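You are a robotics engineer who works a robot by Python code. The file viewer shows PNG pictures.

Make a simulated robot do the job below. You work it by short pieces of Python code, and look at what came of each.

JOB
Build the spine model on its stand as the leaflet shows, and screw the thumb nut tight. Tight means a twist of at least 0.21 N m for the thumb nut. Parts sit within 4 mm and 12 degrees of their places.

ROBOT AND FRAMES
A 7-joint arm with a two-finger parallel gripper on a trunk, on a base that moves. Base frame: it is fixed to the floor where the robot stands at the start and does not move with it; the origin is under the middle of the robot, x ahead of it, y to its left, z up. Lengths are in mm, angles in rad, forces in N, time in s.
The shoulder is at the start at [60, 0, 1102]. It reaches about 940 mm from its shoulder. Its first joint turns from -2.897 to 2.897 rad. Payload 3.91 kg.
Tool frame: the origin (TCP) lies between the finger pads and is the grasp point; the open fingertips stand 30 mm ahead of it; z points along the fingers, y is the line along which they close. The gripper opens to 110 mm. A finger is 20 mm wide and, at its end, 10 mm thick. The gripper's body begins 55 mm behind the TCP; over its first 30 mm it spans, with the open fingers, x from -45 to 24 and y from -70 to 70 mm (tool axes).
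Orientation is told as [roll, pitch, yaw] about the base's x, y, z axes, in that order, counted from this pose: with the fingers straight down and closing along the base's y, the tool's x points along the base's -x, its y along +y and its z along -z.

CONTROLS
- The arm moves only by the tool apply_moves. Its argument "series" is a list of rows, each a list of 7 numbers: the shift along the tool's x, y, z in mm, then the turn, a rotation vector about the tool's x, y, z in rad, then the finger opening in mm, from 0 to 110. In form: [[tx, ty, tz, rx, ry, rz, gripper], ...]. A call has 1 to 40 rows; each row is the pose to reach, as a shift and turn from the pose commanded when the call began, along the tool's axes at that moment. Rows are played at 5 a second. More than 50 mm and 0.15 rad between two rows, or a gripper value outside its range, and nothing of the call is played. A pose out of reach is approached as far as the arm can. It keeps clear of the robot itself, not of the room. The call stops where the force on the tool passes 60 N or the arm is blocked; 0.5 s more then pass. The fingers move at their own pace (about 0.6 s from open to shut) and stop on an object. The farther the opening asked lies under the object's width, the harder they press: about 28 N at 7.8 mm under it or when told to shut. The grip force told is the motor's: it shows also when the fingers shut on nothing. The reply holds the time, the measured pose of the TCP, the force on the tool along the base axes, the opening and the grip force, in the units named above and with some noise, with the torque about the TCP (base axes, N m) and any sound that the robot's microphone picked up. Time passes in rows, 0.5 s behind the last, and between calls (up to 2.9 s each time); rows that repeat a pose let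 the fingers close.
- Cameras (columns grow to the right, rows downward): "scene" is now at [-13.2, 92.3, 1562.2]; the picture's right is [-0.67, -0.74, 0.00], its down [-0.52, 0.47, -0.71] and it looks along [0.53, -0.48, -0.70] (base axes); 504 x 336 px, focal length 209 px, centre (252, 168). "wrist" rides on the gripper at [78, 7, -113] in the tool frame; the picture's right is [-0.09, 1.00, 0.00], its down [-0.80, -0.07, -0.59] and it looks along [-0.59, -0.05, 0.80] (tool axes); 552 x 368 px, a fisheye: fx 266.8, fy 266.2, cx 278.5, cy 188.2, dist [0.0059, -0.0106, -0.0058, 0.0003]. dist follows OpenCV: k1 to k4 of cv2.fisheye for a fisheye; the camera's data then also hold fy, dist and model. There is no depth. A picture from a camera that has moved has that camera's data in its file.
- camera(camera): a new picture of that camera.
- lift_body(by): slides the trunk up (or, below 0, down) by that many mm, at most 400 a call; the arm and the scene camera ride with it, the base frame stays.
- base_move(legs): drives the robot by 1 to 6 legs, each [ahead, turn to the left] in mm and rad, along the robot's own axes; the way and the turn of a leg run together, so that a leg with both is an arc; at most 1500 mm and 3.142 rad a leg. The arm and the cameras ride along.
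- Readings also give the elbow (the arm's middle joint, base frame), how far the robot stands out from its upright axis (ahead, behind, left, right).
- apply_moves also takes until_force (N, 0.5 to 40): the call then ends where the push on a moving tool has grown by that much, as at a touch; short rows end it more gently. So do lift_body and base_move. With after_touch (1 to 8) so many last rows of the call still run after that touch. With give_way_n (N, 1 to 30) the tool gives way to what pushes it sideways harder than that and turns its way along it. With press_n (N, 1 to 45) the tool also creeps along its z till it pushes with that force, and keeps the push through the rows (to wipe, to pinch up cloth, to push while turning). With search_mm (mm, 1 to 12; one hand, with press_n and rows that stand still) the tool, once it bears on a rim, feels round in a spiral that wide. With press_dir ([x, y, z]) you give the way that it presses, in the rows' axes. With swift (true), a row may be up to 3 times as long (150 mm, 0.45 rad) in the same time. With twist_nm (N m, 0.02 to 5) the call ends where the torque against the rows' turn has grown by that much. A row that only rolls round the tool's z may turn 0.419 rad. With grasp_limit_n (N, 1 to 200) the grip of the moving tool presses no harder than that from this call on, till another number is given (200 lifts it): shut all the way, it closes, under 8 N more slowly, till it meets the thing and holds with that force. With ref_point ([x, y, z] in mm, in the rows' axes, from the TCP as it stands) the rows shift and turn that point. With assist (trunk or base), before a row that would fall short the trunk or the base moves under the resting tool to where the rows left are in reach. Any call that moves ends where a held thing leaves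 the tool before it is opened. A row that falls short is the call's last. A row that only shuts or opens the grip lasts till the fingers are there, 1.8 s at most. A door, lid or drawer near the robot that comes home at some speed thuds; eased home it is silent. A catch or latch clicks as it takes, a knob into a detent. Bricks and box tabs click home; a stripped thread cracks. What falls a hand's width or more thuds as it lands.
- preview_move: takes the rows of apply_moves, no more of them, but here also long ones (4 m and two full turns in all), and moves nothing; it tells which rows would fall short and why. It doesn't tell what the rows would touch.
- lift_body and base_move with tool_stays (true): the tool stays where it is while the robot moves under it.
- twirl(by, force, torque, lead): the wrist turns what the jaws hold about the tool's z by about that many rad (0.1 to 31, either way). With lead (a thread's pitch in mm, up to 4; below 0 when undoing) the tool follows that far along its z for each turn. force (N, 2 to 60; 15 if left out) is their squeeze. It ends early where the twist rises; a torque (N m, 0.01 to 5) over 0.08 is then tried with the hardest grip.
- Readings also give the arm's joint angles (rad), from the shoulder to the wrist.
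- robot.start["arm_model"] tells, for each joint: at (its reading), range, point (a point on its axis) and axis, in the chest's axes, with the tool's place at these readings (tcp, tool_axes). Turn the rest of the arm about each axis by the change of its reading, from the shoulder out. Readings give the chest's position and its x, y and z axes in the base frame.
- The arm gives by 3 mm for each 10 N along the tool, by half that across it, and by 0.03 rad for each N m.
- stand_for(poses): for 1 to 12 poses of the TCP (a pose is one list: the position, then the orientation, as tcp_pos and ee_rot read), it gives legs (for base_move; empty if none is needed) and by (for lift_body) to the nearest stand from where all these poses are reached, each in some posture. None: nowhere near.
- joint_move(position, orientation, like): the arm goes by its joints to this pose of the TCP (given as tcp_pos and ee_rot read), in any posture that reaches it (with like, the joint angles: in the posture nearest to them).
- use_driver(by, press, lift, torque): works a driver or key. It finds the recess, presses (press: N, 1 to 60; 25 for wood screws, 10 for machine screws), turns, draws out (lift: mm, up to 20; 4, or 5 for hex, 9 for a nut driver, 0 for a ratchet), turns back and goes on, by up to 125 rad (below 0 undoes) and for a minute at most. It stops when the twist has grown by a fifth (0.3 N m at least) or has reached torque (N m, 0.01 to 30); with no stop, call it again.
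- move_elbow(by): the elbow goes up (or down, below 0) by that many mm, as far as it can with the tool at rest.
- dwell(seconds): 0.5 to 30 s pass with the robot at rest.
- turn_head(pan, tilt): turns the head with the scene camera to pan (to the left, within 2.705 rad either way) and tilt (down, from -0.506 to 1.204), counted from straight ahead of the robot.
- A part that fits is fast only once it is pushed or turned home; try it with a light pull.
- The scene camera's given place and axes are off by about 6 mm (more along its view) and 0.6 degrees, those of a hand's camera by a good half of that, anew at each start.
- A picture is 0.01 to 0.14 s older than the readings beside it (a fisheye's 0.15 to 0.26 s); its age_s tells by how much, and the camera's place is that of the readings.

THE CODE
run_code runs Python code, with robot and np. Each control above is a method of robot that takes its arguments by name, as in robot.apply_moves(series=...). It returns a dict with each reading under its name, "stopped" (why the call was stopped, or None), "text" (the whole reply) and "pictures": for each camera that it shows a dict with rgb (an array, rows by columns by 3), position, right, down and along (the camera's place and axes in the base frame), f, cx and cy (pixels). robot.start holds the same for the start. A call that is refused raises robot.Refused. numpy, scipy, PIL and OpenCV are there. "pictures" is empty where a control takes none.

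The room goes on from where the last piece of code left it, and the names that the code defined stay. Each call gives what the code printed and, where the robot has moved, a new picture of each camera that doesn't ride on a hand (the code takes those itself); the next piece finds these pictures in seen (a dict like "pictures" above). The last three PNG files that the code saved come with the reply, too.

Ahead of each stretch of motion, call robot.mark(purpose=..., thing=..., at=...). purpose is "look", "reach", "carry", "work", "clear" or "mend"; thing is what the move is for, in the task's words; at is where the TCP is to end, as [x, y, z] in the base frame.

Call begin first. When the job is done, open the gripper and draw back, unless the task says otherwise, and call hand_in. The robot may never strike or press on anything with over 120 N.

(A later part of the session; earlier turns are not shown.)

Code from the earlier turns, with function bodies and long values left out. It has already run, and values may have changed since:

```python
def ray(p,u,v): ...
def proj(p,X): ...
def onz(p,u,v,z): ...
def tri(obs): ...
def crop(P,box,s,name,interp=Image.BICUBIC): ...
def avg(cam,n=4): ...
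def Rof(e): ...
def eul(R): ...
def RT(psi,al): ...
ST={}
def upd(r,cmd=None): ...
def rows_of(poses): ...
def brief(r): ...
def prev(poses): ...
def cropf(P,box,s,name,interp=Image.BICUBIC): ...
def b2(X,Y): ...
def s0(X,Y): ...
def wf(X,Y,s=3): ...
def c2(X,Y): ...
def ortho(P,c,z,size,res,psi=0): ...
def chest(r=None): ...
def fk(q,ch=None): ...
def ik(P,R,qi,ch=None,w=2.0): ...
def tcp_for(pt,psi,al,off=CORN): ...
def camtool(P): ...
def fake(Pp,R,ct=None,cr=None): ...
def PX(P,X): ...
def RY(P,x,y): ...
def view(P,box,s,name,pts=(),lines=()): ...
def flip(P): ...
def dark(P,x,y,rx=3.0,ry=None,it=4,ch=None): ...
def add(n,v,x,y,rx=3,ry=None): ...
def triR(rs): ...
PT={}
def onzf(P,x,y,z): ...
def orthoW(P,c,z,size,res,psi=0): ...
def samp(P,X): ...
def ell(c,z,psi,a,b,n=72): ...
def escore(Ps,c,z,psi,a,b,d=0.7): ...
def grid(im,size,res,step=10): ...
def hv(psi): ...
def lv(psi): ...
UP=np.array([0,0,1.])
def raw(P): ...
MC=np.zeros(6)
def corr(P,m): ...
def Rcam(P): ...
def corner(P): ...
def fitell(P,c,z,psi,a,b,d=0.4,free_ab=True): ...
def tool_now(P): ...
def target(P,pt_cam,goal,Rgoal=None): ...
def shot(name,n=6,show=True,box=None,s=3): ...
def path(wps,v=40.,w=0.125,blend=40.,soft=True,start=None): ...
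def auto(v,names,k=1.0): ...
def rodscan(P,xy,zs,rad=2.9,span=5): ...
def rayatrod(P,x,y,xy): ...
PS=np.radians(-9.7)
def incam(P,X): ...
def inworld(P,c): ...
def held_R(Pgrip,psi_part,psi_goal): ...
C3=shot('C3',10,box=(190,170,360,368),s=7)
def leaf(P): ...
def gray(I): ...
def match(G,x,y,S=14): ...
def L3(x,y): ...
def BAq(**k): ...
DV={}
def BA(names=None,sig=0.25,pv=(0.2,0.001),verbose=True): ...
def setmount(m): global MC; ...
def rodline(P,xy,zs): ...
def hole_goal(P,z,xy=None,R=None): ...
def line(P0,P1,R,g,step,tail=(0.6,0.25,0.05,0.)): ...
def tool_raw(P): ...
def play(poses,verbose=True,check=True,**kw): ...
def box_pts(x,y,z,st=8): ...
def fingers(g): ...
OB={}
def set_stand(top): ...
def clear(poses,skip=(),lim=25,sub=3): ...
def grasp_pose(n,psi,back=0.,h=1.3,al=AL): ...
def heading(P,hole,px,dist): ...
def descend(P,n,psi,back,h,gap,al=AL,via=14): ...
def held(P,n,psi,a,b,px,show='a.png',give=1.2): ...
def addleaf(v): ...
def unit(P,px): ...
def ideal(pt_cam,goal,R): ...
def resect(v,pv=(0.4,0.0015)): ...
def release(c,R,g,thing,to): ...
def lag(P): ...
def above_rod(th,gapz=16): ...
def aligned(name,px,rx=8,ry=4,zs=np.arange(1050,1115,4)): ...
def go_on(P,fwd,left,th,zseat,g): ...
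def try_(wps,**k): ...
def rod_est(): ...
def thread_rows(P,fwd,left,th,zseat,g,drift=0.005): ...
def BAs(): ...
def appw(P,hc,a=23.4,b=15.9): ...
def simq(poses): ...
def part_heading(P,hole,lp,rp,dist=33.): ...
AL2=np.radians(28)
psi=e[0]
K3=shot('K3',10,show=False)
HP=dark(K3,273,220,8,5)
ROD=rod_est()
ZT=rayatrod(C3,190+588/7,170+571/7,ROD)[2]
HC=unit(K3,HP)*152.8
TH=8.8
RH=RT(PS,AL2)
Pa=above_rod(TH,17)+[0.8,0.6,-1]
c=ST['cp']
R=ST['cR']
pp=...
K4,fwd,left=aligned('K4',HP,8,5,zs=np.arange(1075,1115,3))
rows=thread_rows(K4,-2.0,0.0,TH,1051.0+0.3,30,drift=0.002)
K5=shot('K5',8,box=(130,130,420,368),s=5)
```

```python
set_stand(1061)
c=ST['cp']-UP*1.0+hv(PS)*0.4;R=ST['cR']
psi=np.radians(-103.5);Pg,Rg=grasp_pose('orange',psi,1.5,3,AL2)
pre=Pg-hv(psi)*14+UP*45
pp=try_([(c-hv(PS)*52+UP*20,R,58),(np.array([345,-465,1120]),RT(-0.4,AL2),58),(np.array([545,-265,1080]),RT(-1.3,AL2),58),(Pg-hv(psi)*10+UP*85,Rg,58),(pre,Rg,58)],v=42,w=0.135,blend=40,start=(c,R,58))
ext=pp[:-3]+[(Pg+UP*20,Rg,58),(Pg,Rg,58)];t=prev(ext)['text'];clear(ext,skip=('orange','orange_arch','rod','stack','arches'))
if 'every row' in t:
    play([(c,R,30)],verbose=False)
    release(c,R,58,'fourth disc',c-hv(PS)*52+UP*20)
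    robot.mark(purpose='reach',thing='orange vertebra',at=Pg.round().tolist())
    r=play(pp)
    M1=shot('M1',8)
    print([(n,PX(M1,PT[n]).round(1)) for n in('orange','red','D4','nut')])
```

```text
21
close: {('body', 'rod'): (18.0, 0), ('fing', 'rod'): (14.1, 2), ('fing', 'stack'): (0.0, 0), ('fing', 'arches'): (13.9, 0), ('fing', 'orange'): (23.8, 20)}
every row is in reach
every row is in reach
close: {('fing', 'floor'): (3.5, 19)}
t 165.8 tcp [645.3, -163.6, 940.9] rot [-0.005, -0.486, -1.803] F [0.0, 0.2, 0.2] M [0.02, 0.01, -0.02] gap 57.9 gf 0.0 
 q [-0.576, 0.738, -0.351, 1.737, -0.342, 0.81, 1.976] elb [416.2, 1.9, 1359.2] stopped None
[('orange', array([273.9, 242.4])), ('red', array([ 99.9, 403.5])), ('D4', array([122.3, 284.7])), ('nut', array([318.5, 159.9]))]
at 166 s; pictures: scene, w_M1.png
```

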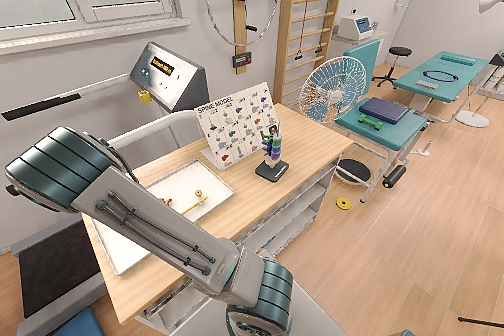

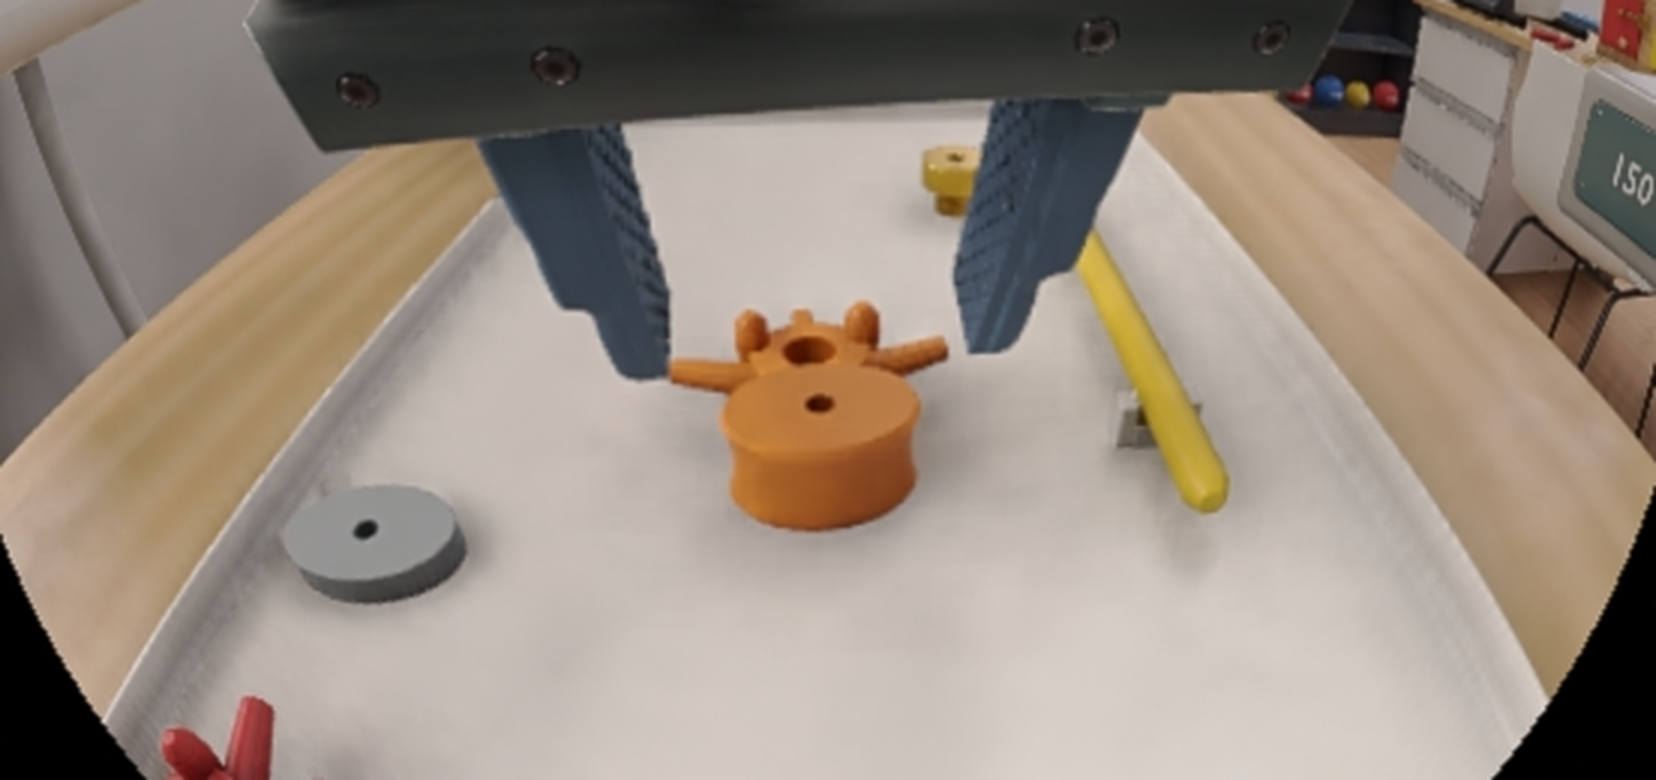

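```python
add('orange','M1',819/3,108+403/3,7,4.5);add('D4','M1',365/3,108+529/3,6.5,5.5);add('nut','M1',955/3,108+158/3,0)
L=BAs();print([l for l in L if l.startswith(('M1','orange','D4'))])
e=fitell(M1,PT['orange'],PT['orange'][2],psi,22,15.6);hs=heading(M1,PT['orange'],(802/3,108+312/3),55);hp=part_heading(M1,PT['orange'],(749/3,108+314/3),(862/3,108+305/3))
print(np.degrees(e[0]).round(1),e[1:],hs,hp)
e4=fitell(M1,PT['D4'],PT['D4'][2],np.radians(82),23.5,16);print('D4',np.degrees(e4[0]).round(1),e4[1:])
psi=np.radians((hs[0]+hp[0])/2)
pp,Pg,Rg=descend(M1,'orange',psi,1.5,3.0,58,al=AL2,via=20)
r=play(pp,until_force=4)
M2=shot('M2',6,show=False);DV['M2']=DV['M1'];setmount(MC);print(corner(M2),lag(M2))
q=PX(M2,PT['orange']);q2=dark(M2,*q,8,4.5);print(q,q2)
if not r['stopped'] and np.abs(q2-[270.7,193]).max()<6:
    r=play([(Pg,Rg,29.)]*2)
    M3=shot('M3',10,box=(170,150,380,280),s=6);DV['M3']=DV['M1'];setmount(MC)
    HP=dark(M3,270.7,q2[1],8,4.5);print(HP,corner(M3))
    u,d0,d1=held(M3,'orange',psi,22,15.6,HP,'b.png')
```

```text
mount [-0.325  0.875  1.066] [-0.173  0.001 -0.025] sd [0.392 1.662 0.663] [0.055 0.066 0.054]
['M1 [-0.24  0.06 -0.18] [-0.07  0.02 -0.07] max res 0.15', 'D4 [ 750.377 -185.583  871.981] 7', 'orange [ 638.607 -181.432  889.08 ] 8']
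-102.3 (np.float64(21.898698840966958), np.float64(15.440173652545592), array([ 638.482, -181.523])) (np.float64(-102.16931322682323), array([ 627.01 , -235.208,  879.109])) (np.float64(-101.91389396346914), np.float64(29.067427486467153), array([ -6.811, -32.28 ,   4.662]))
D4 81.1 (np.float64(23.816144545605624), np.float64(16.073382716181843), array([ 750.435, -185.737]))
t 168.4 tcp [640.6, -175.1, 897.2] rot [0.008, -0.487, -1.792] F [-0.1, 0.1, 0.3] M [0.0, 0.02, -0.05] gap 57.9 gf 0.0 
 q [-0.565, 0.817, -0.361, 1.758, -0.353, 0.696, 1.995] elb [438.3, 5.0, 1337.3] stopped None
[ 640.986 -179.557  866.77 ] (array([ 3.18,  0.19, -0.24]), array([-0.8, -0.8, -2.6]))
[274.539 194.976] [272.448 194.877]
t 169.2 tcp [640.8, -175.1, 897.2] rot [0.007, -0.488, -1.79] F [-0.2, -0.4, -0.3] M [0.04, 0.0, -0.03] gap 42.8 gf 27.7 
 q [-0.565, 0.819, -0.361, 1.756, -0.353, 0.696, 1.993] elb [438.3, 5.0, 1337.3] stopped None
[270.775 194.773] [ 641.167 -179.452  866.77 ]
by place 147.17 z 889.26 | by width 147.54 fit -102.6 21.94 15.55 [-0.26  0.12]
at 169 s; pictures: scene, w_M3.png, b.png
```

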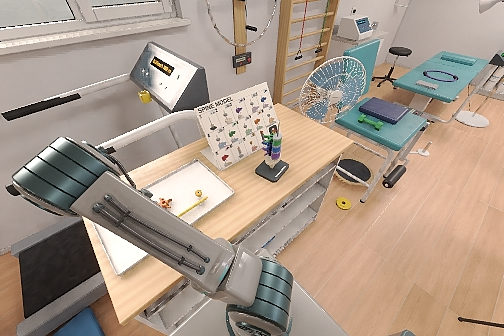

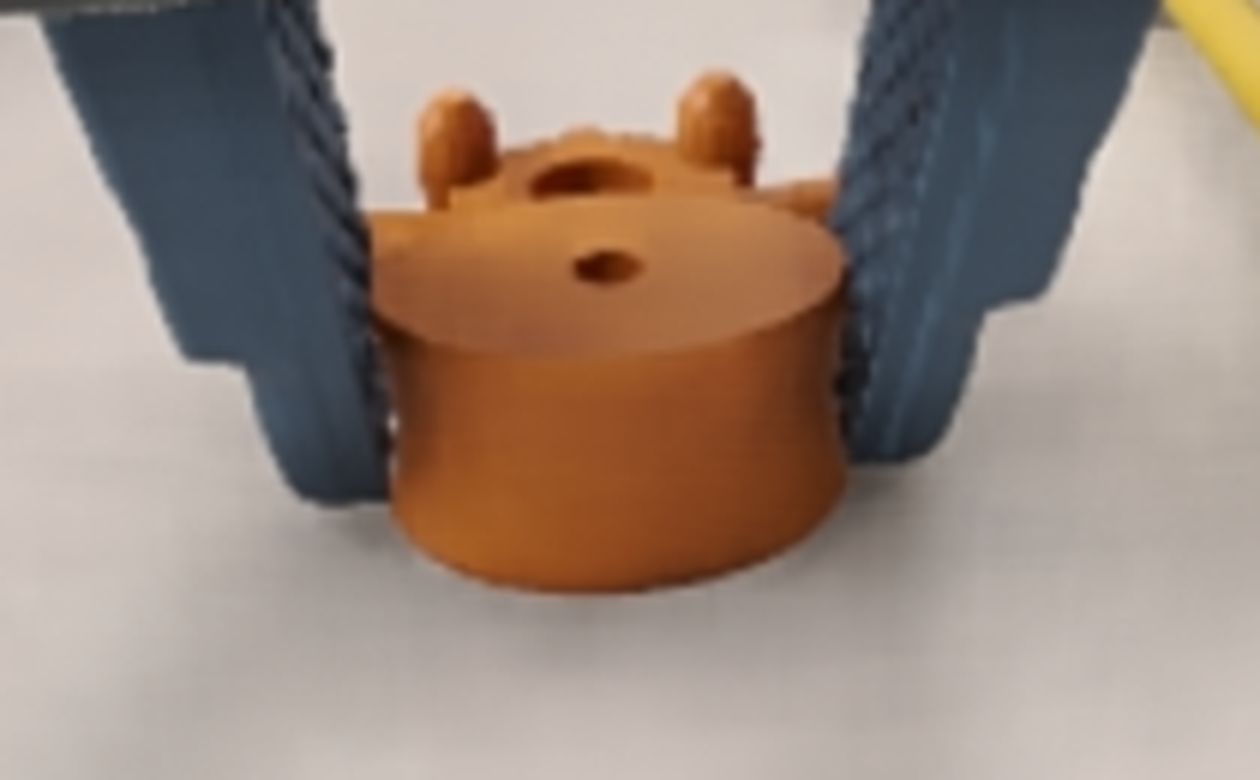

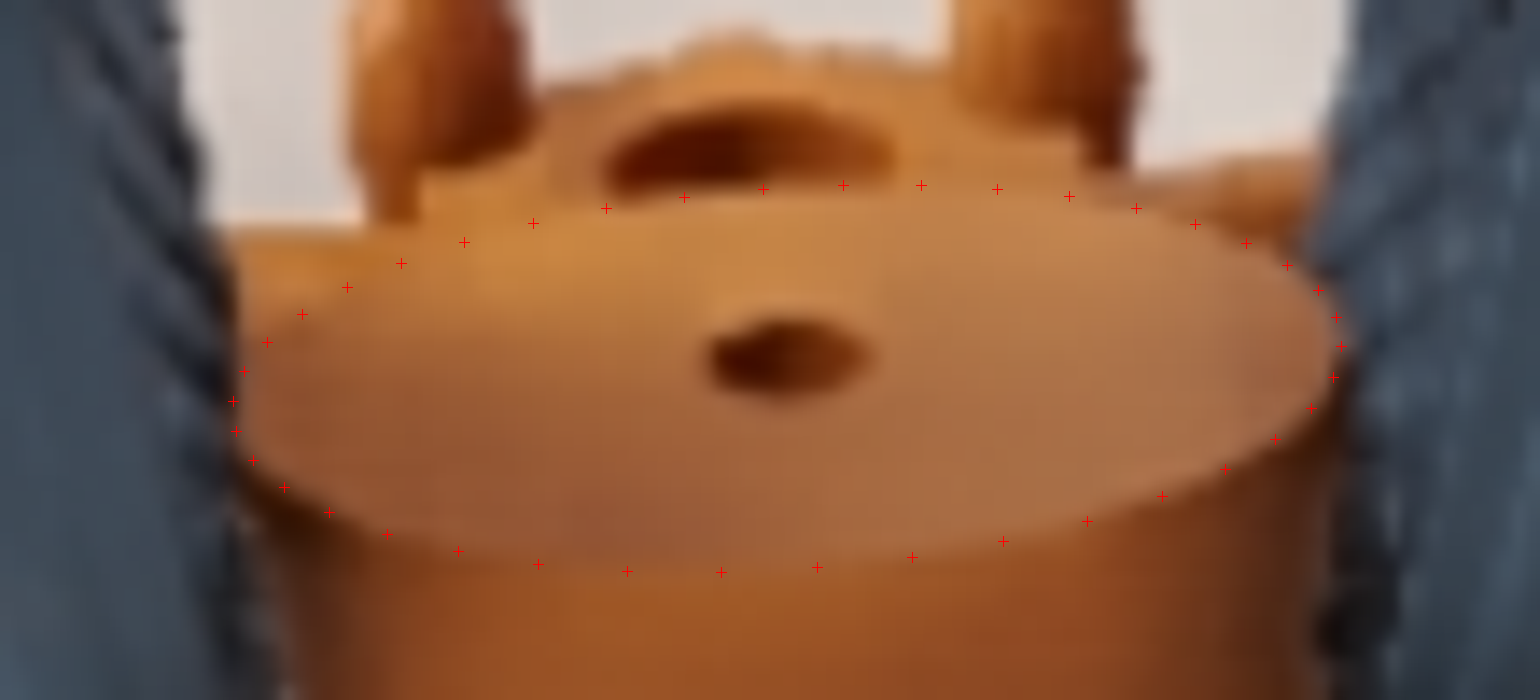

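```python
HD4=HC.copy()
ROD=rod_est();ZT=rayatrod(C3,190+588/7,170+571/7,ROD)[2];ZF=PT['D4'][2]-8.8;print(ROD,ZT,ZF)
HP=np.array([271.25,194.72]);HC=unit(M3,HP)*146.9;TH=25.8
RH=RT(PS,AL2)
Pa=above_rod(TH,18)+[0.0,0.6,-1]
OB.pop('orange');OB.pop('orange_arch')
c=ST['cp'];R=ST['cR']
pp=path([(c+UP*70,R,29),(np.array([545,-275,1100]),RT(-1.3,AL2),29),(np.array([385,-455,1200]),RT(-0.4,AL2),29),(Pa+UP*14+lv(PS)*50,RH,29),(Pa,RH,29)],v=44,w=0.135,blend=35)
clear(pp);print(len(pp))
robot.mark(purpose='carry',thing='orange vertebra',at=(Pa-UP*93).round().tolist())
r=play(pp)
M4,fwd,left=aligned('M4',HP,8,4.5,zs=np.arange(1085,1117,3))
print(appw(M4,HC,22,15.6))
```

```text
[[317.3, -590.54], [316.55, -590.66], [316.96, -590.24], [316.53, -590.99]]
[ 316.835 -590.607] 1136.3656982631019 863.1809952737526
close: {('fing', 'floor'): (10.3, 0)}
21
t 173.5 tcp [307.9, -589.9, 1189.8] rot [-0.004, -0.488, -0.175] F [-0.4, -0.1, -0.5] M [0.0, 0.01, -0.03] gap 42.8 gf 28.3 
 q [0.668, 0.478, -0.559, 1.421, 0.763, 1.285, -1.587] elb [220.9, -224.8, 1427.1] stopped None
M4 60
M4 dv [-0.61 -0.02 -0.03] [ 0.01 -0.03 -0.12]
hole [ 315.947 -590.529 1181.635] rod is ahead by 0.89, left by 0.56 (stored place: 0.07) hole px moved [0.171 0.552] lag (array([0.13, 0.94, 0.03]), array([-1.5, -0.4, -6.6]))
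(np.float64(-8.2), np.float64(22.09), np.float64(15.57), array([-0.47, -0.09]))
at 174 s; pictures: scene, w_M4.png
```

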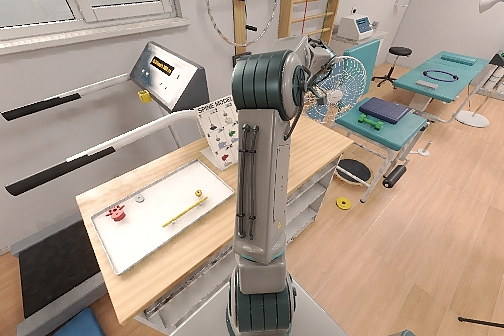

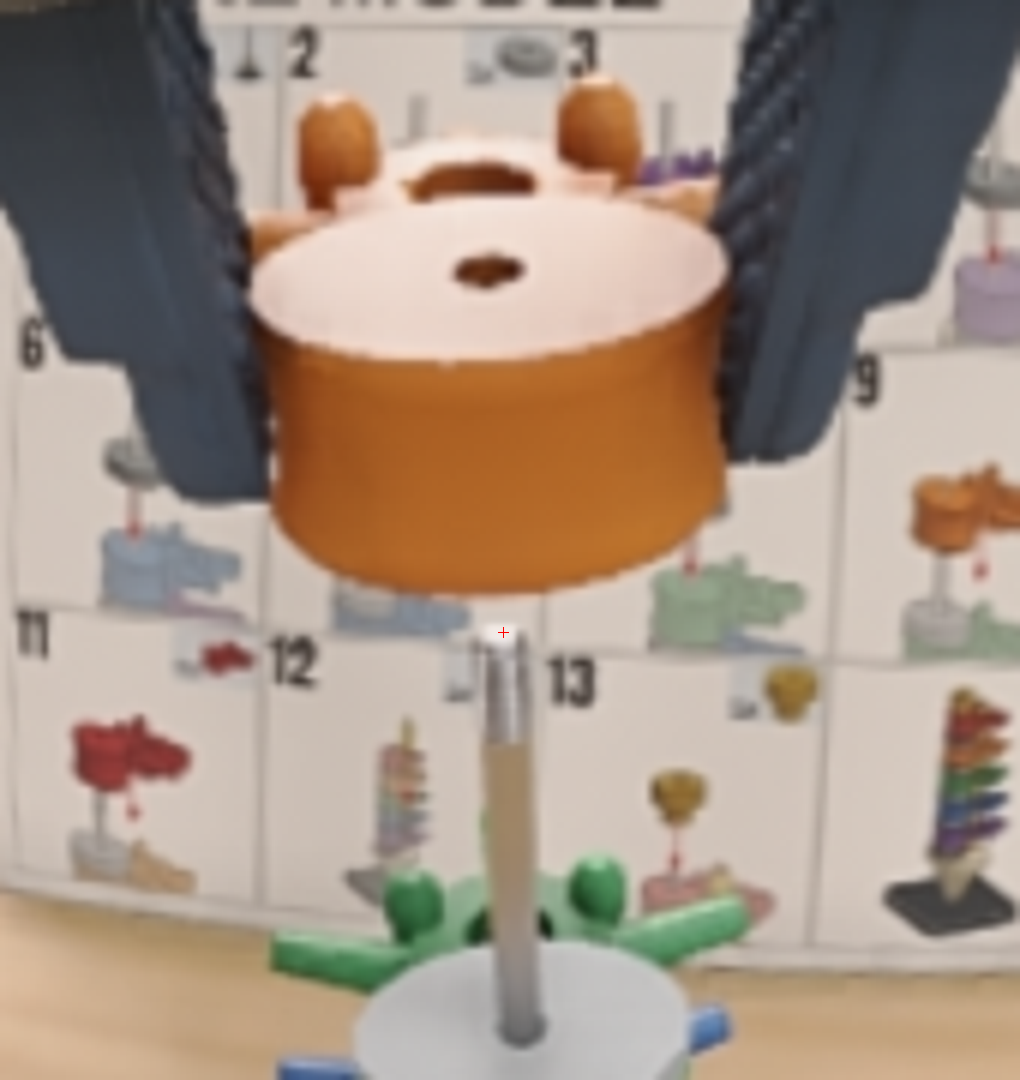

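```python
rows=thread_rows(M4,0.9,0.6,TH,1060.3,29,drift=0.003)
clear(rows,lim=15)
r=play(rows,until_force=8)
M5=shot('M5',8,box=(130,130,420,368),s=5);print(inworld(M5,HC),lag(M5))
```

```text
close: {('fing', 'stack'): (2.3, 21), ('fing', 'arches'): (11.7, 21)}
t 179.1 tcp [310.1, -589.0, 1095.1] rot [-0.002, -0.49, -0.175] F [1.1, -0.3, 2.8] M [0.05, 0.0, 0.03] gap 42.8 gf 28.1 
 q [0.672, 0.559, -0.531, 1.581, 0.86, 1.107, -1.745] elb [235.3, -247.5, 1405.0] stopped None
[ 318.424 -590.732 1087.413] (array([ 1.33, -0.61,  1.26]), array([-1. , -2.2, -5.9]))
at 179 s; pictures: scene, w_M5.png
```

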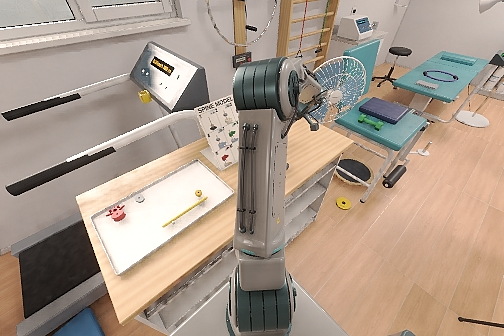

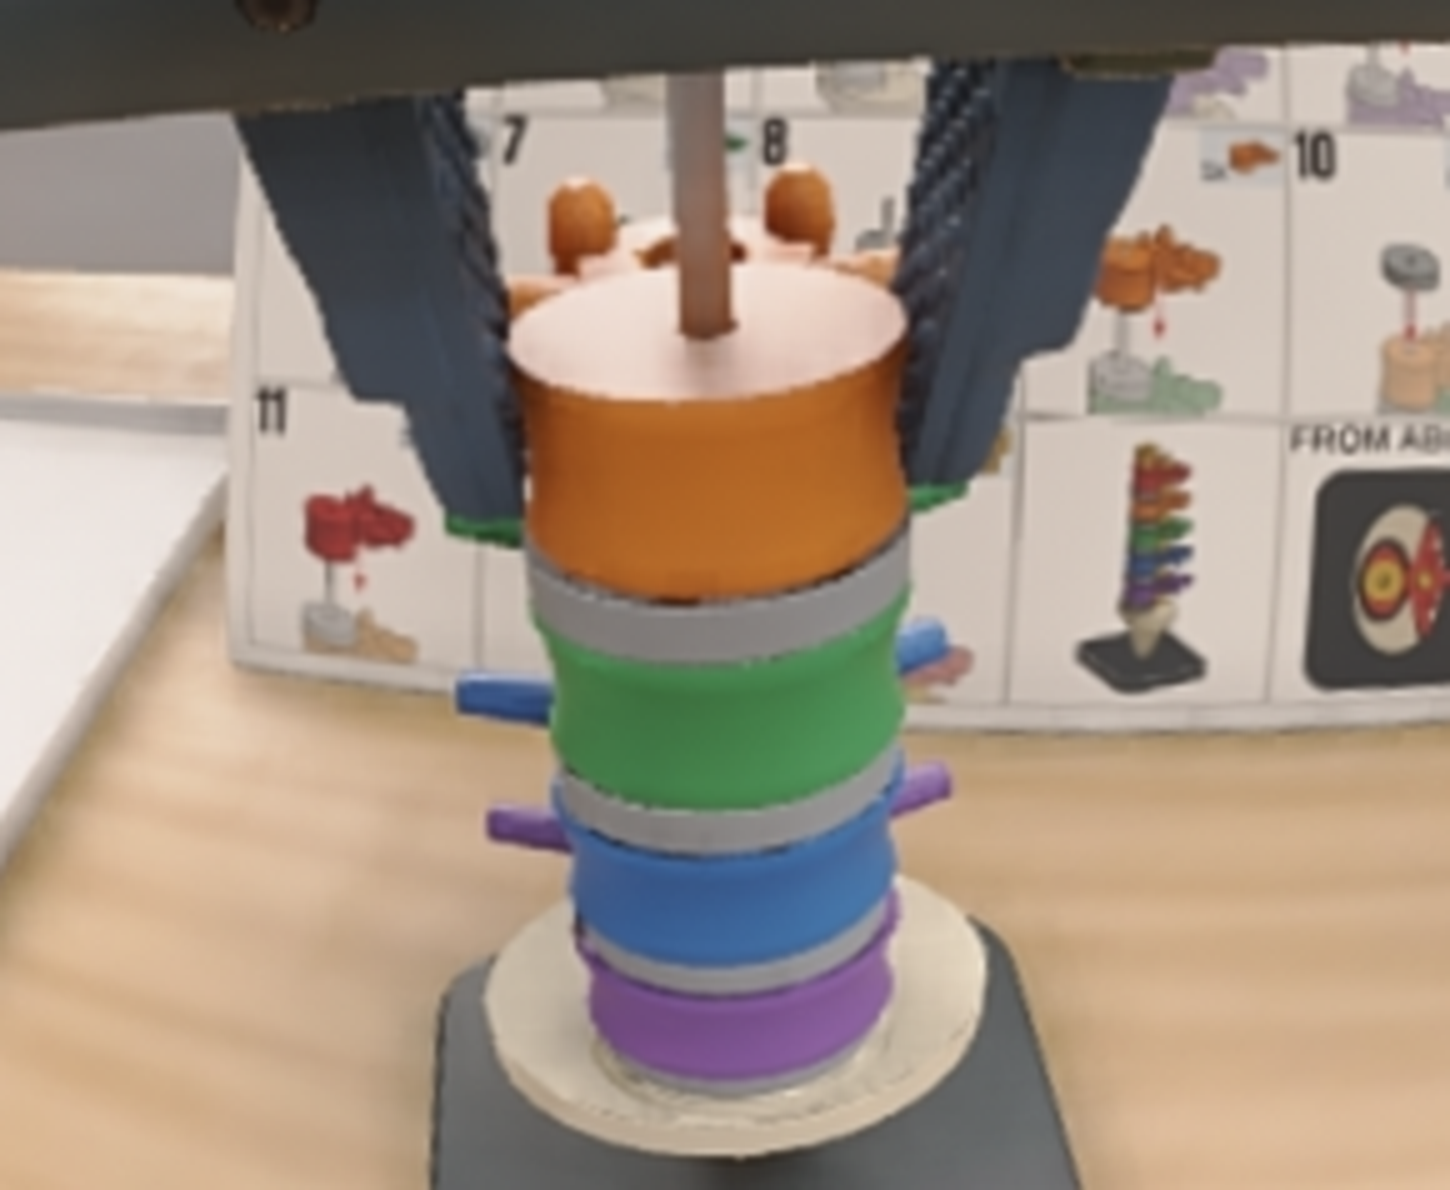

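```python
set_stand(1087)
c=ST['cp'].copy();R=ST['cR']
psi=np.radians(-8.7);Pg,Rg=grasp_pose('D4',psi,1,2,AL2)
pre=Pg-hv(psi)*8+UP*34
pp=try_([(c-hv(PS)*50+UP*20,R,56),(np.array([345,-465,1140]),R,52),(np.array([600,-290,1050]),Rg,46),(pre,Rg,44)],v=44,w=0.135,blend=40,start=(c,R,56))
ext=pp[:-3]+[(Pg+UP*20,Rg,44),(Pg,Rg,44)];t=prev(ext)['text'];clear(ext,skip=('D4','rod','stack','arches'))
if 'every row' in t:
    release(c,R,56,'orange vertebra',c-hv(PS)*50+UP*20)
    robot.mark(purpose='reach',thing='fifth disc',at=Pg.round().tolist())
    r=play(pp)
    N1=shot('N1',8)
    print([(n,PX(N1,PT[n]).round(1)) for n in('red','D4')])
```

```text
21
close: {('fing', 'rod'): (11.0, 2), ('fing', 'stack'): (0.0, 0), ('fing', 'arches'): (14.0, 0)}
every row is in reach
every row is in reach
close: {('fing', 'red_arch'): (18.9, 19), ('fing', 'floor'): (2.5, 19)}
t 184.0 tcp [739.5, -185.9, 930.4] rot [-0.001, -0.486, -0.155] F [0.4, 0.1, 0.8] M [-0.02, -0.03, 0.0] gap 44.3 gf 0.0 
 q [-0.3, 0.731, -0.234, 1.759, 0.826, 0.251, -0.829] elb [415.0, -68.9, 1361.2] stopped None
[('red', array([121.3, 258.2])), ('D4', array([272.7, 257. ]))]
at 184 s; pictures: scene, w_N1.png
```

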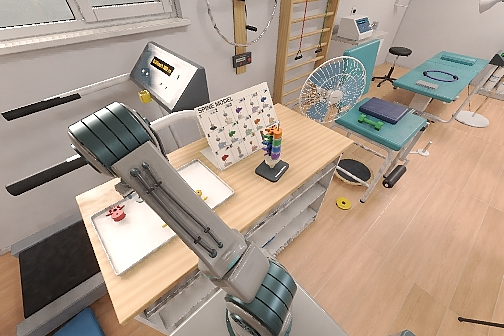

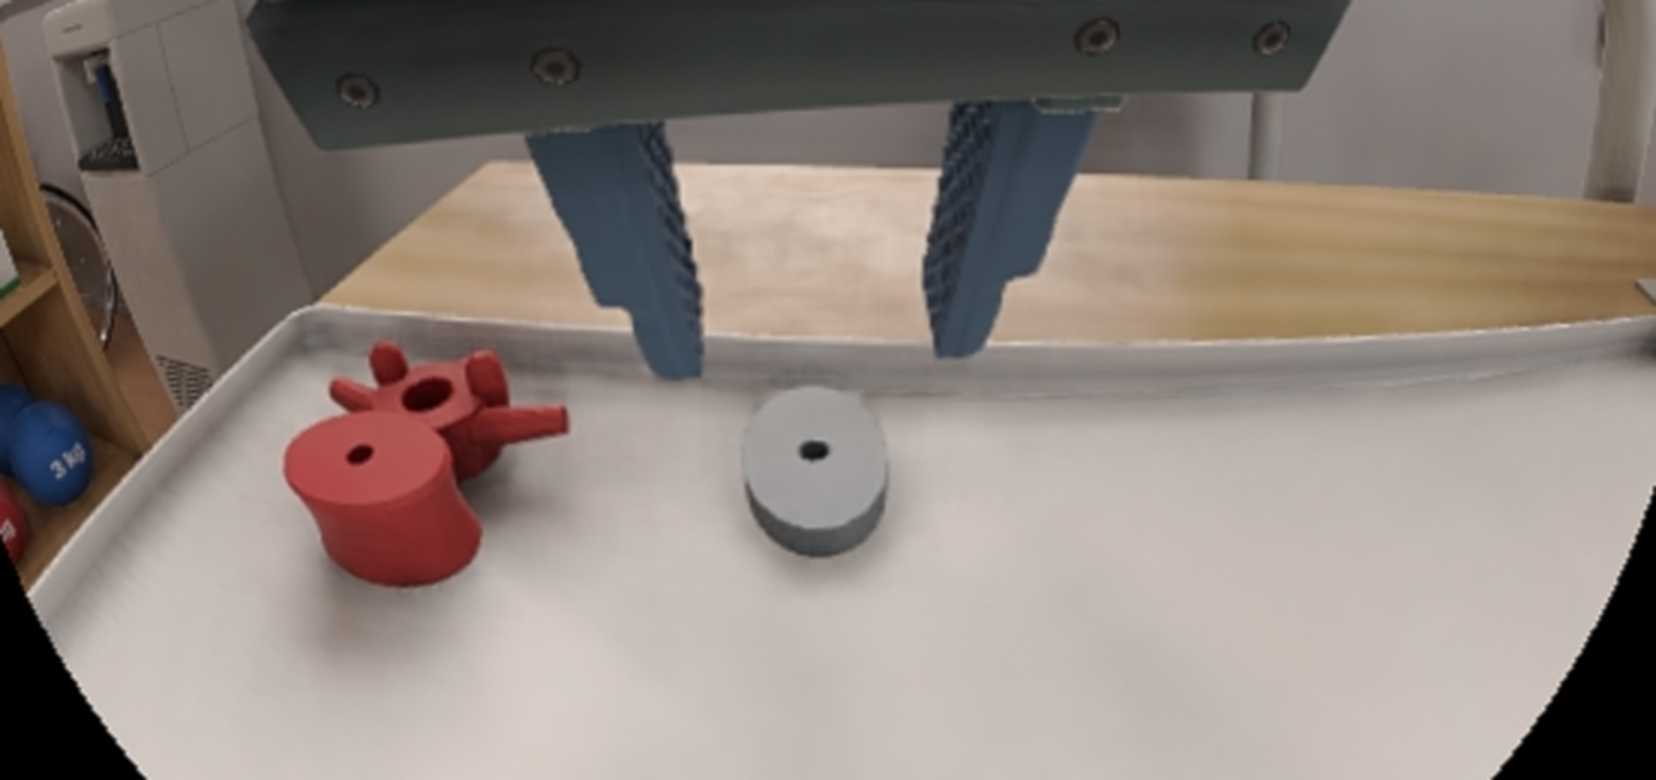

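```python
add('D4','N1',814/3,108+450/3,8,5.5);add('red','N1',360/3,108+454/3,7,5.5)
L=BAs();print([l for l in L if l.startswith(('N1','red','D4'))]);ZF=PT['D4'][2]-8.8
e=fitell(N1,PT['D4'],PT['D4'][2],psi,16,23.5);print(np.degrees(e[0]).round(1),e[1:],lag(N1))
er=fitell(N1,PT['red'],PT['red'][2],np.radians(-19),20.7,15);print('red',np.degrees(er[0]).round(1),er[1:])
psi=e[0]
pp,Pg,Rg=descend(N1,'D4',psi,1.0,1.6,44,al=AL2)
r=play(pp,until_force=4)
N2=shot('N2',6,show=False);DV['N2']=DV['N1'];setmount(MC);print(corner(N2),PT['D4'],lag(N2))
q=PX(N2,PT['D4']);q2=dark(N2,*q,8,5);print(q,q2)
if not r['stopped'] and np.abs(q2-[272.8,219]).max()<3:
    r=play([(Pg,Rg,18.)]*2)
    N3=shot('N3',10,show=False);DV['N3']=DV['N1'];setmount(MC)
    HP=dark(N3,272.8,q2[1],8,5);print(HP,corner(N3))
    h=rayatrod(N3,*HP,PT['D4'][:2]);e=fitell(N3,h,h[2],psi,16,23.5,.35);d0=np.linalg.norm(h-N3['position']);print(d0,h,np.degrees(e[0]),e[1:])
    view(N3,(210,170,340,270),10,'a.png',PX(N3,ell(e[3],h[2],*e[:3],n=40)[0]))
else: view(N2,(170,150,380,280),6,'a.png')
```

```text
mount [-0.424  0.994  1.183] [-0.175  0.022 -0.042] sd [0.369 1.5   0.633] [0.055 0.063 0.053]
['N1 [-0.48  0.52  0.22] [-0.04 -0.06  0.02] max res 0.06', 'D4 [ 750.33  -185.434  872.038] 8', 'red [748.761 -87.726 889.077] 8']
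-7.3 (np.float64(16.25856404173748), np.float64(23.440344576428615), array([ 750.345, -185.36 ])) (array([ 0.88, -0.54, -0.84]), array([-1.1,  2.2, -0.6]))
red -17.4 (np.float64(20.772987553976733), np.float64(14.80376591954447), array([748.547, -87.788]))
t 186.1 tcp [746.5, -183.6, 896.0] rot [0.0, -0.485, -0.133] F [-0.3, 0.2, 0.4] M [0.01, -0.01, 0.0] gap 44.3 gf 0.1 
 q [-0.227, 0.798, -0.134, 1.737, 0.843, 0.185, -0.892] elb [430.3, -87.5, 1340.6] stopped None
[ 751.017 -185.535  864.967] [ 750.33  -185.434  872.038] (array([ 2.53, -0.67, -0.71]), array([-4.5,  2.2, -6.6]))
[272.905 221.118] [274.402 219.629]
t 186.9 tcp [746.2, -184.1, 895.9] rot [-0.002, -0.486, -0.123] F [-0.3, -0.1, 0.1] M [-0.05, -0.01, 0.01] gap 30.4 gf 27.8 
 q [-0.222, 0.798, -0.131, 1.735, 0.84, 0.188, -0.899] elb [427.8, -88.7, 1340.7] stopped None
[272.784 219.484] [ 751.505 -185.4    865.878]
151.26145106928786 [ 750.373 -185.198  874.391] -7.374820678764829 (np.float64(15.850496145479841), np.float64(23.267946876951076), array([ 750.478, -185.097]))
at 187 s; pictures: scene, a.png
```

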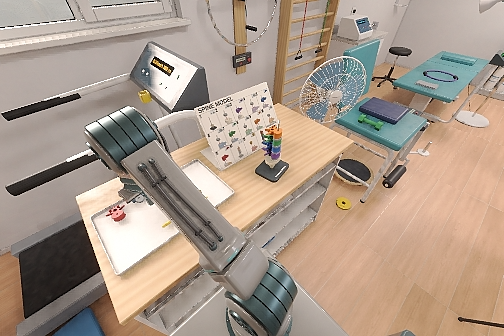

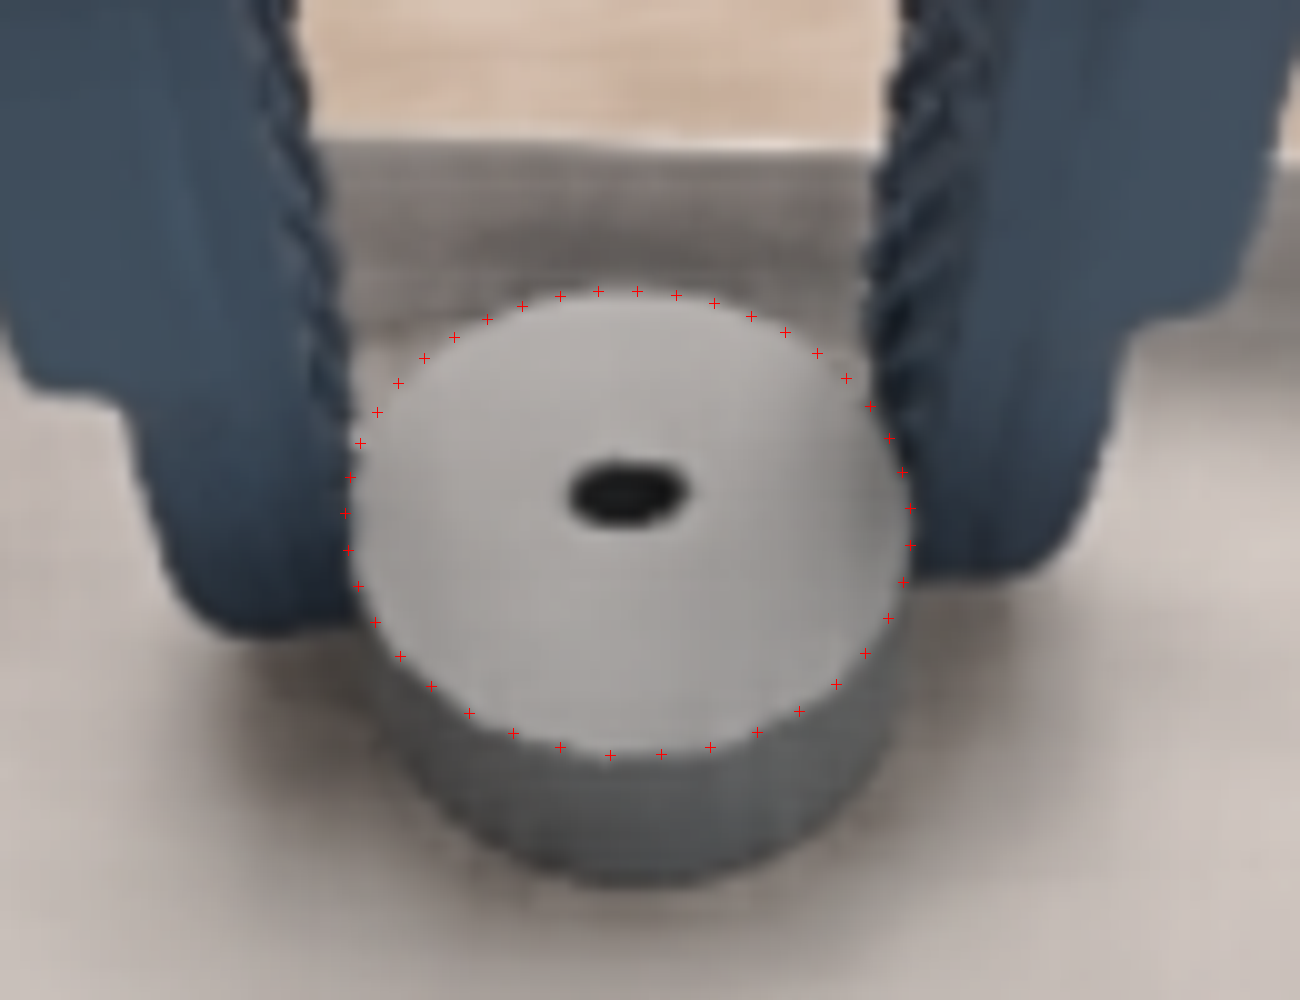

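```python
HORA=HC.copy()
ROD=rod_est();ZT=rayatrod(C3,190+588/7,170+571/7,ROD)[2];print(ROD,ZT)
HC=unit(N3,HP)*153.0;TH=8.8
PS5=PS-np.pi/2
RH=RT(PS5,AL2)
Pa=ideal(HC,np.r_[ROD,ZT+TH+22],RH)+[-1.2,0.3,0.8]
OB.pop('D4')
c=ST['cp'];R=ST['cR']
pp=path([(c+UP*70-hv(psi)*12,R,18),(np.array([530,-350,1130]),RT(-0.9,AL2),18),(Pa+UP*14-hv(PS5)*55,RH,18),(Pa,RH,18)],v=44,w=0.135,blend=35)
clear(pp);print(len(pp));prev(pp[:-3]+[(Pa,RH,18),(Pa-UP*75,RH,18)])
robot.mark(purpose='carry',thing='fifth disc',at=(Pa-UP*71).round().tolist())
r=play(pp)
N4=shot('N4',10);addleaf('N4')
view(N4,(190,170,360,368),6,'a.png',[PX(N4,np.r_[ROD,ZT]),PX(N4,np.r_[ROD,1086.5])])
print(inworld(N4,HC),dark(N4,*HP,8,5)-HP,lag(N4))
```

```text
[[317.46, -590.58], [316.71, -590.69], [317.13, -590.3], [316.7, -591.02]]
[ 317.002 -590.646] 1136.454094922827
close: {('fing', 'red_arch'): (17.8, 0), ('fing', 'floor'): (8.7, 0)}
21
every row is in reach
t 191.2 tcp [315.2, -587.6, 1191.3] rot [0.001, -0.481, -1.739] F [0.2, -0.5, -0.2] M [0.0, 0.01, -0.01] gap 30.4 gf 27.7 
 q [-0.058, 0.595, -1.255, 1.599, 0.52, 0.89, 0.119] elb [341.9, -146.3, 1410.6] stopped None
N4 49
[ 315.691 -593.204 1167.434] [-0.315  0.08 ] (array([ 0.66, -1.34, -1.35]), array([ 3.8, -1.9,  3.5]))
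at 191 s; pictures: scene, w_N4.png, a.png
```

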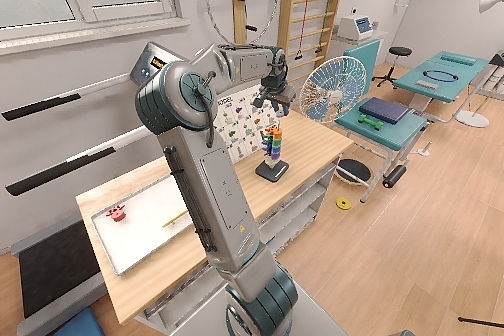

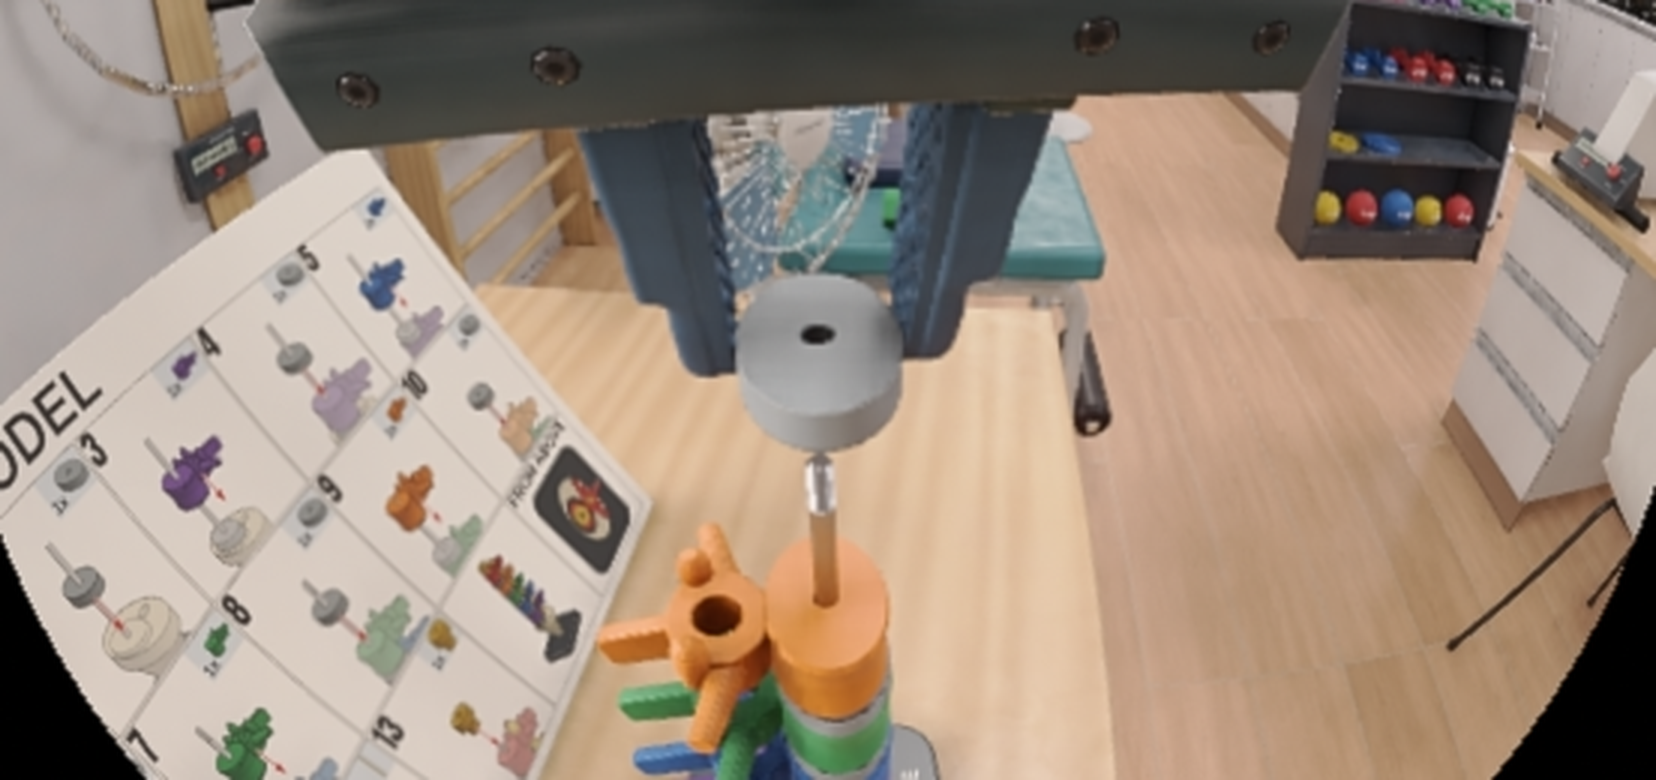

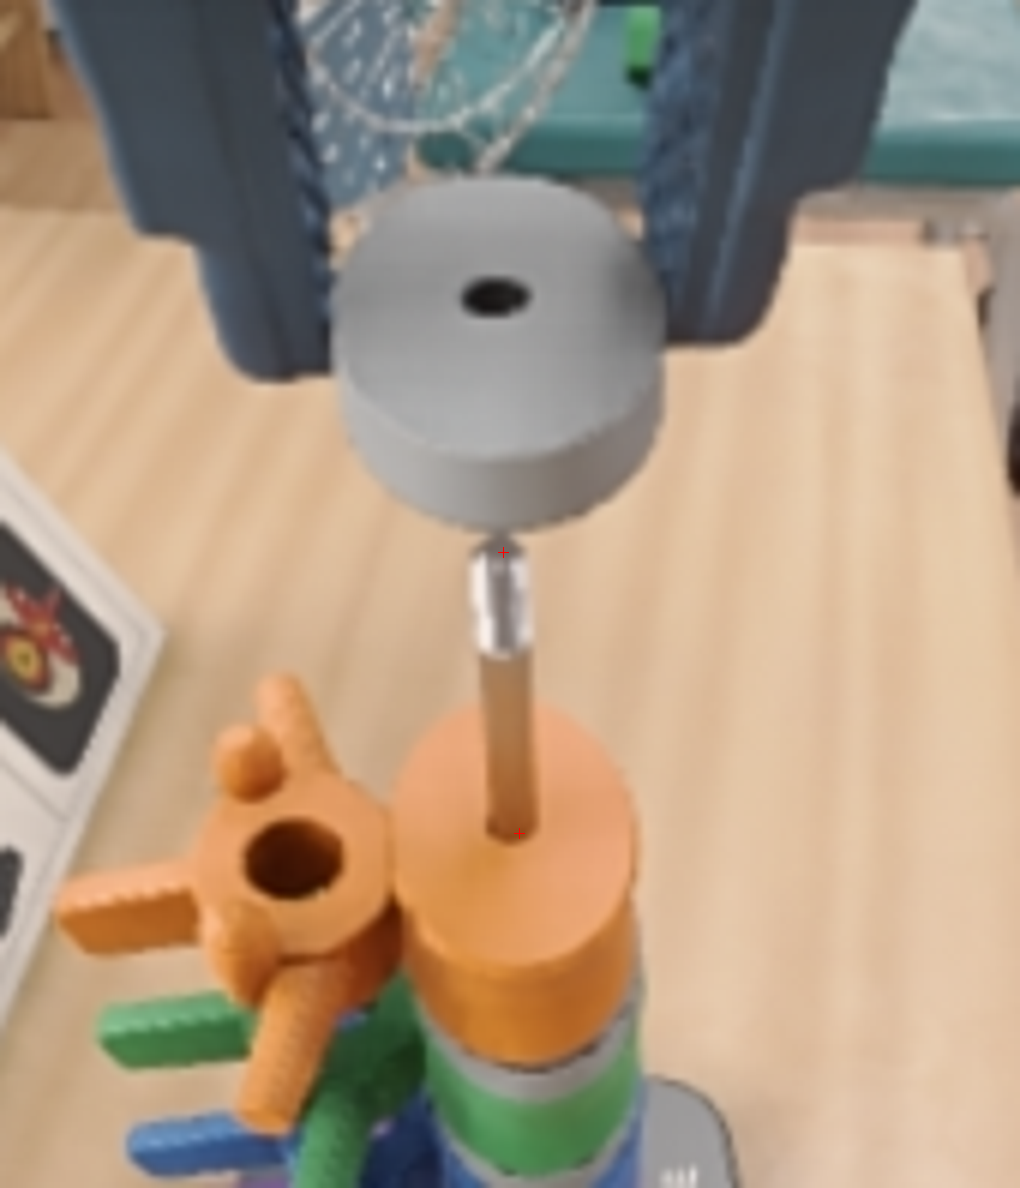

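```python
resect('N4',pv=(1.0,0.004))
h=inworld(N4,HC);l,c_,o=rodline(N4,h[:2],np.arange(1104,1118,2));print(o[:,1:].T)
print('hole',h,'rod ahead',(ROD-h[:2])@hv(PS5)[:2],'left stored',(ROD-h[:2])@lv(PS5)[:2],'left seen',c_-l@h[:2])
RODv=ROD+lv(PS5)[:2]*((c_-l@h[:2])-(ROD-h[:2])@lv(PS5)[:2])
print('tip z',rayatrod(N4,190+501/6,170+548/6,RODv),'foot',rayatrod(N4,190+505/6,170+646/6,RODv),'ref foot',rayatrod(C3,190+597/7,170+720/7,ROD))
hb=rayatrod(N4,190+513/6,170+825/6,RODv);eo=fitell(N4,hb,hb[2],PS,22,15.5,.35);print('orange top',hb,np.degrees(eo[0]),eo[1:])
cn=onzf(N4,190+294/6,170+858/6,hb[2]-3.7);print('canal',cn,(cn[:2]-RODv)@hv(PS)[:2],(cn[:2]-RODv)@lv(PS)[:2])
e=fitell(N4,h,h[2],PS5,16,23.5,.35);print('held',np.degrees(e[0]),e[1:3],e[3]-h[:2])
```

```text
N4 dv [-1.16 -0.88  0.4 ] [0.08 0.08 0.12]
[[1.45 1.45 1.4  1.4  1.35 1.35 0.4 ]
 [2.85 2.9  2.95 2.95 3.   3.   2.45]]
hole [ 314.891 -592.862 1166.267] rod ahead -2.5399312640488336 left stored 1.7073585745866018 left seen 1.4000000000001478
tip z [ 316.414 -590.535 1135.831] foot [ 316.627 -590.579 1120.592] ref foot [ 316.982 -590.741 1120.971]
orange top [ 317.031 -590.661 1086.786] -9.256485268517146 (np.float64(20.900527714060345), np.float64(16.04424680090395), array([ 317.449, -590.346]))
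canal [ 344.529 -595.034 1083.086] 28.180271135707194 0.3127478739178805
held -98.99002566616893 (np.float64(15.919001547559773), np.float64(23.56269029471926)) [0.034 0.191]
at 191 s; pictures: none, as the robot has not moved
```

```python
d=hv(PS5)*-2.7+lv(PS5)*1.3
rows=thread_rows(N4,d@hv(PS),d@lv(PS),TH,1086.6+0.5,18,drift=0.0)
r=play(rows,until_force=8)
N5=shot('N5',8,box=(130,130,420,368),s=5);print(inworld(N5,HC),lag(N5))
```

```text
t 195.8 tcp [318.6, -584.0, 1121.6] rot [0.0, -0.488, -1.74] F [-0.7, 0.8, 0.0] M [0.0, 0.05, 0.02] gap 30.4 gf 28.0 
 q [-0.031, 0.635, -1.162, 1.726, 0.581, 0.719, 0.086] elb [348.4, -154.8, 1399.4] stopped None
[ 317.822 -590.241 1099.467] (array([ 1.07, -0.74,  1.03]), array([ 0.4, -1.5,  1.6]))
at 196 s; pictures: scene, w_N5.png
```

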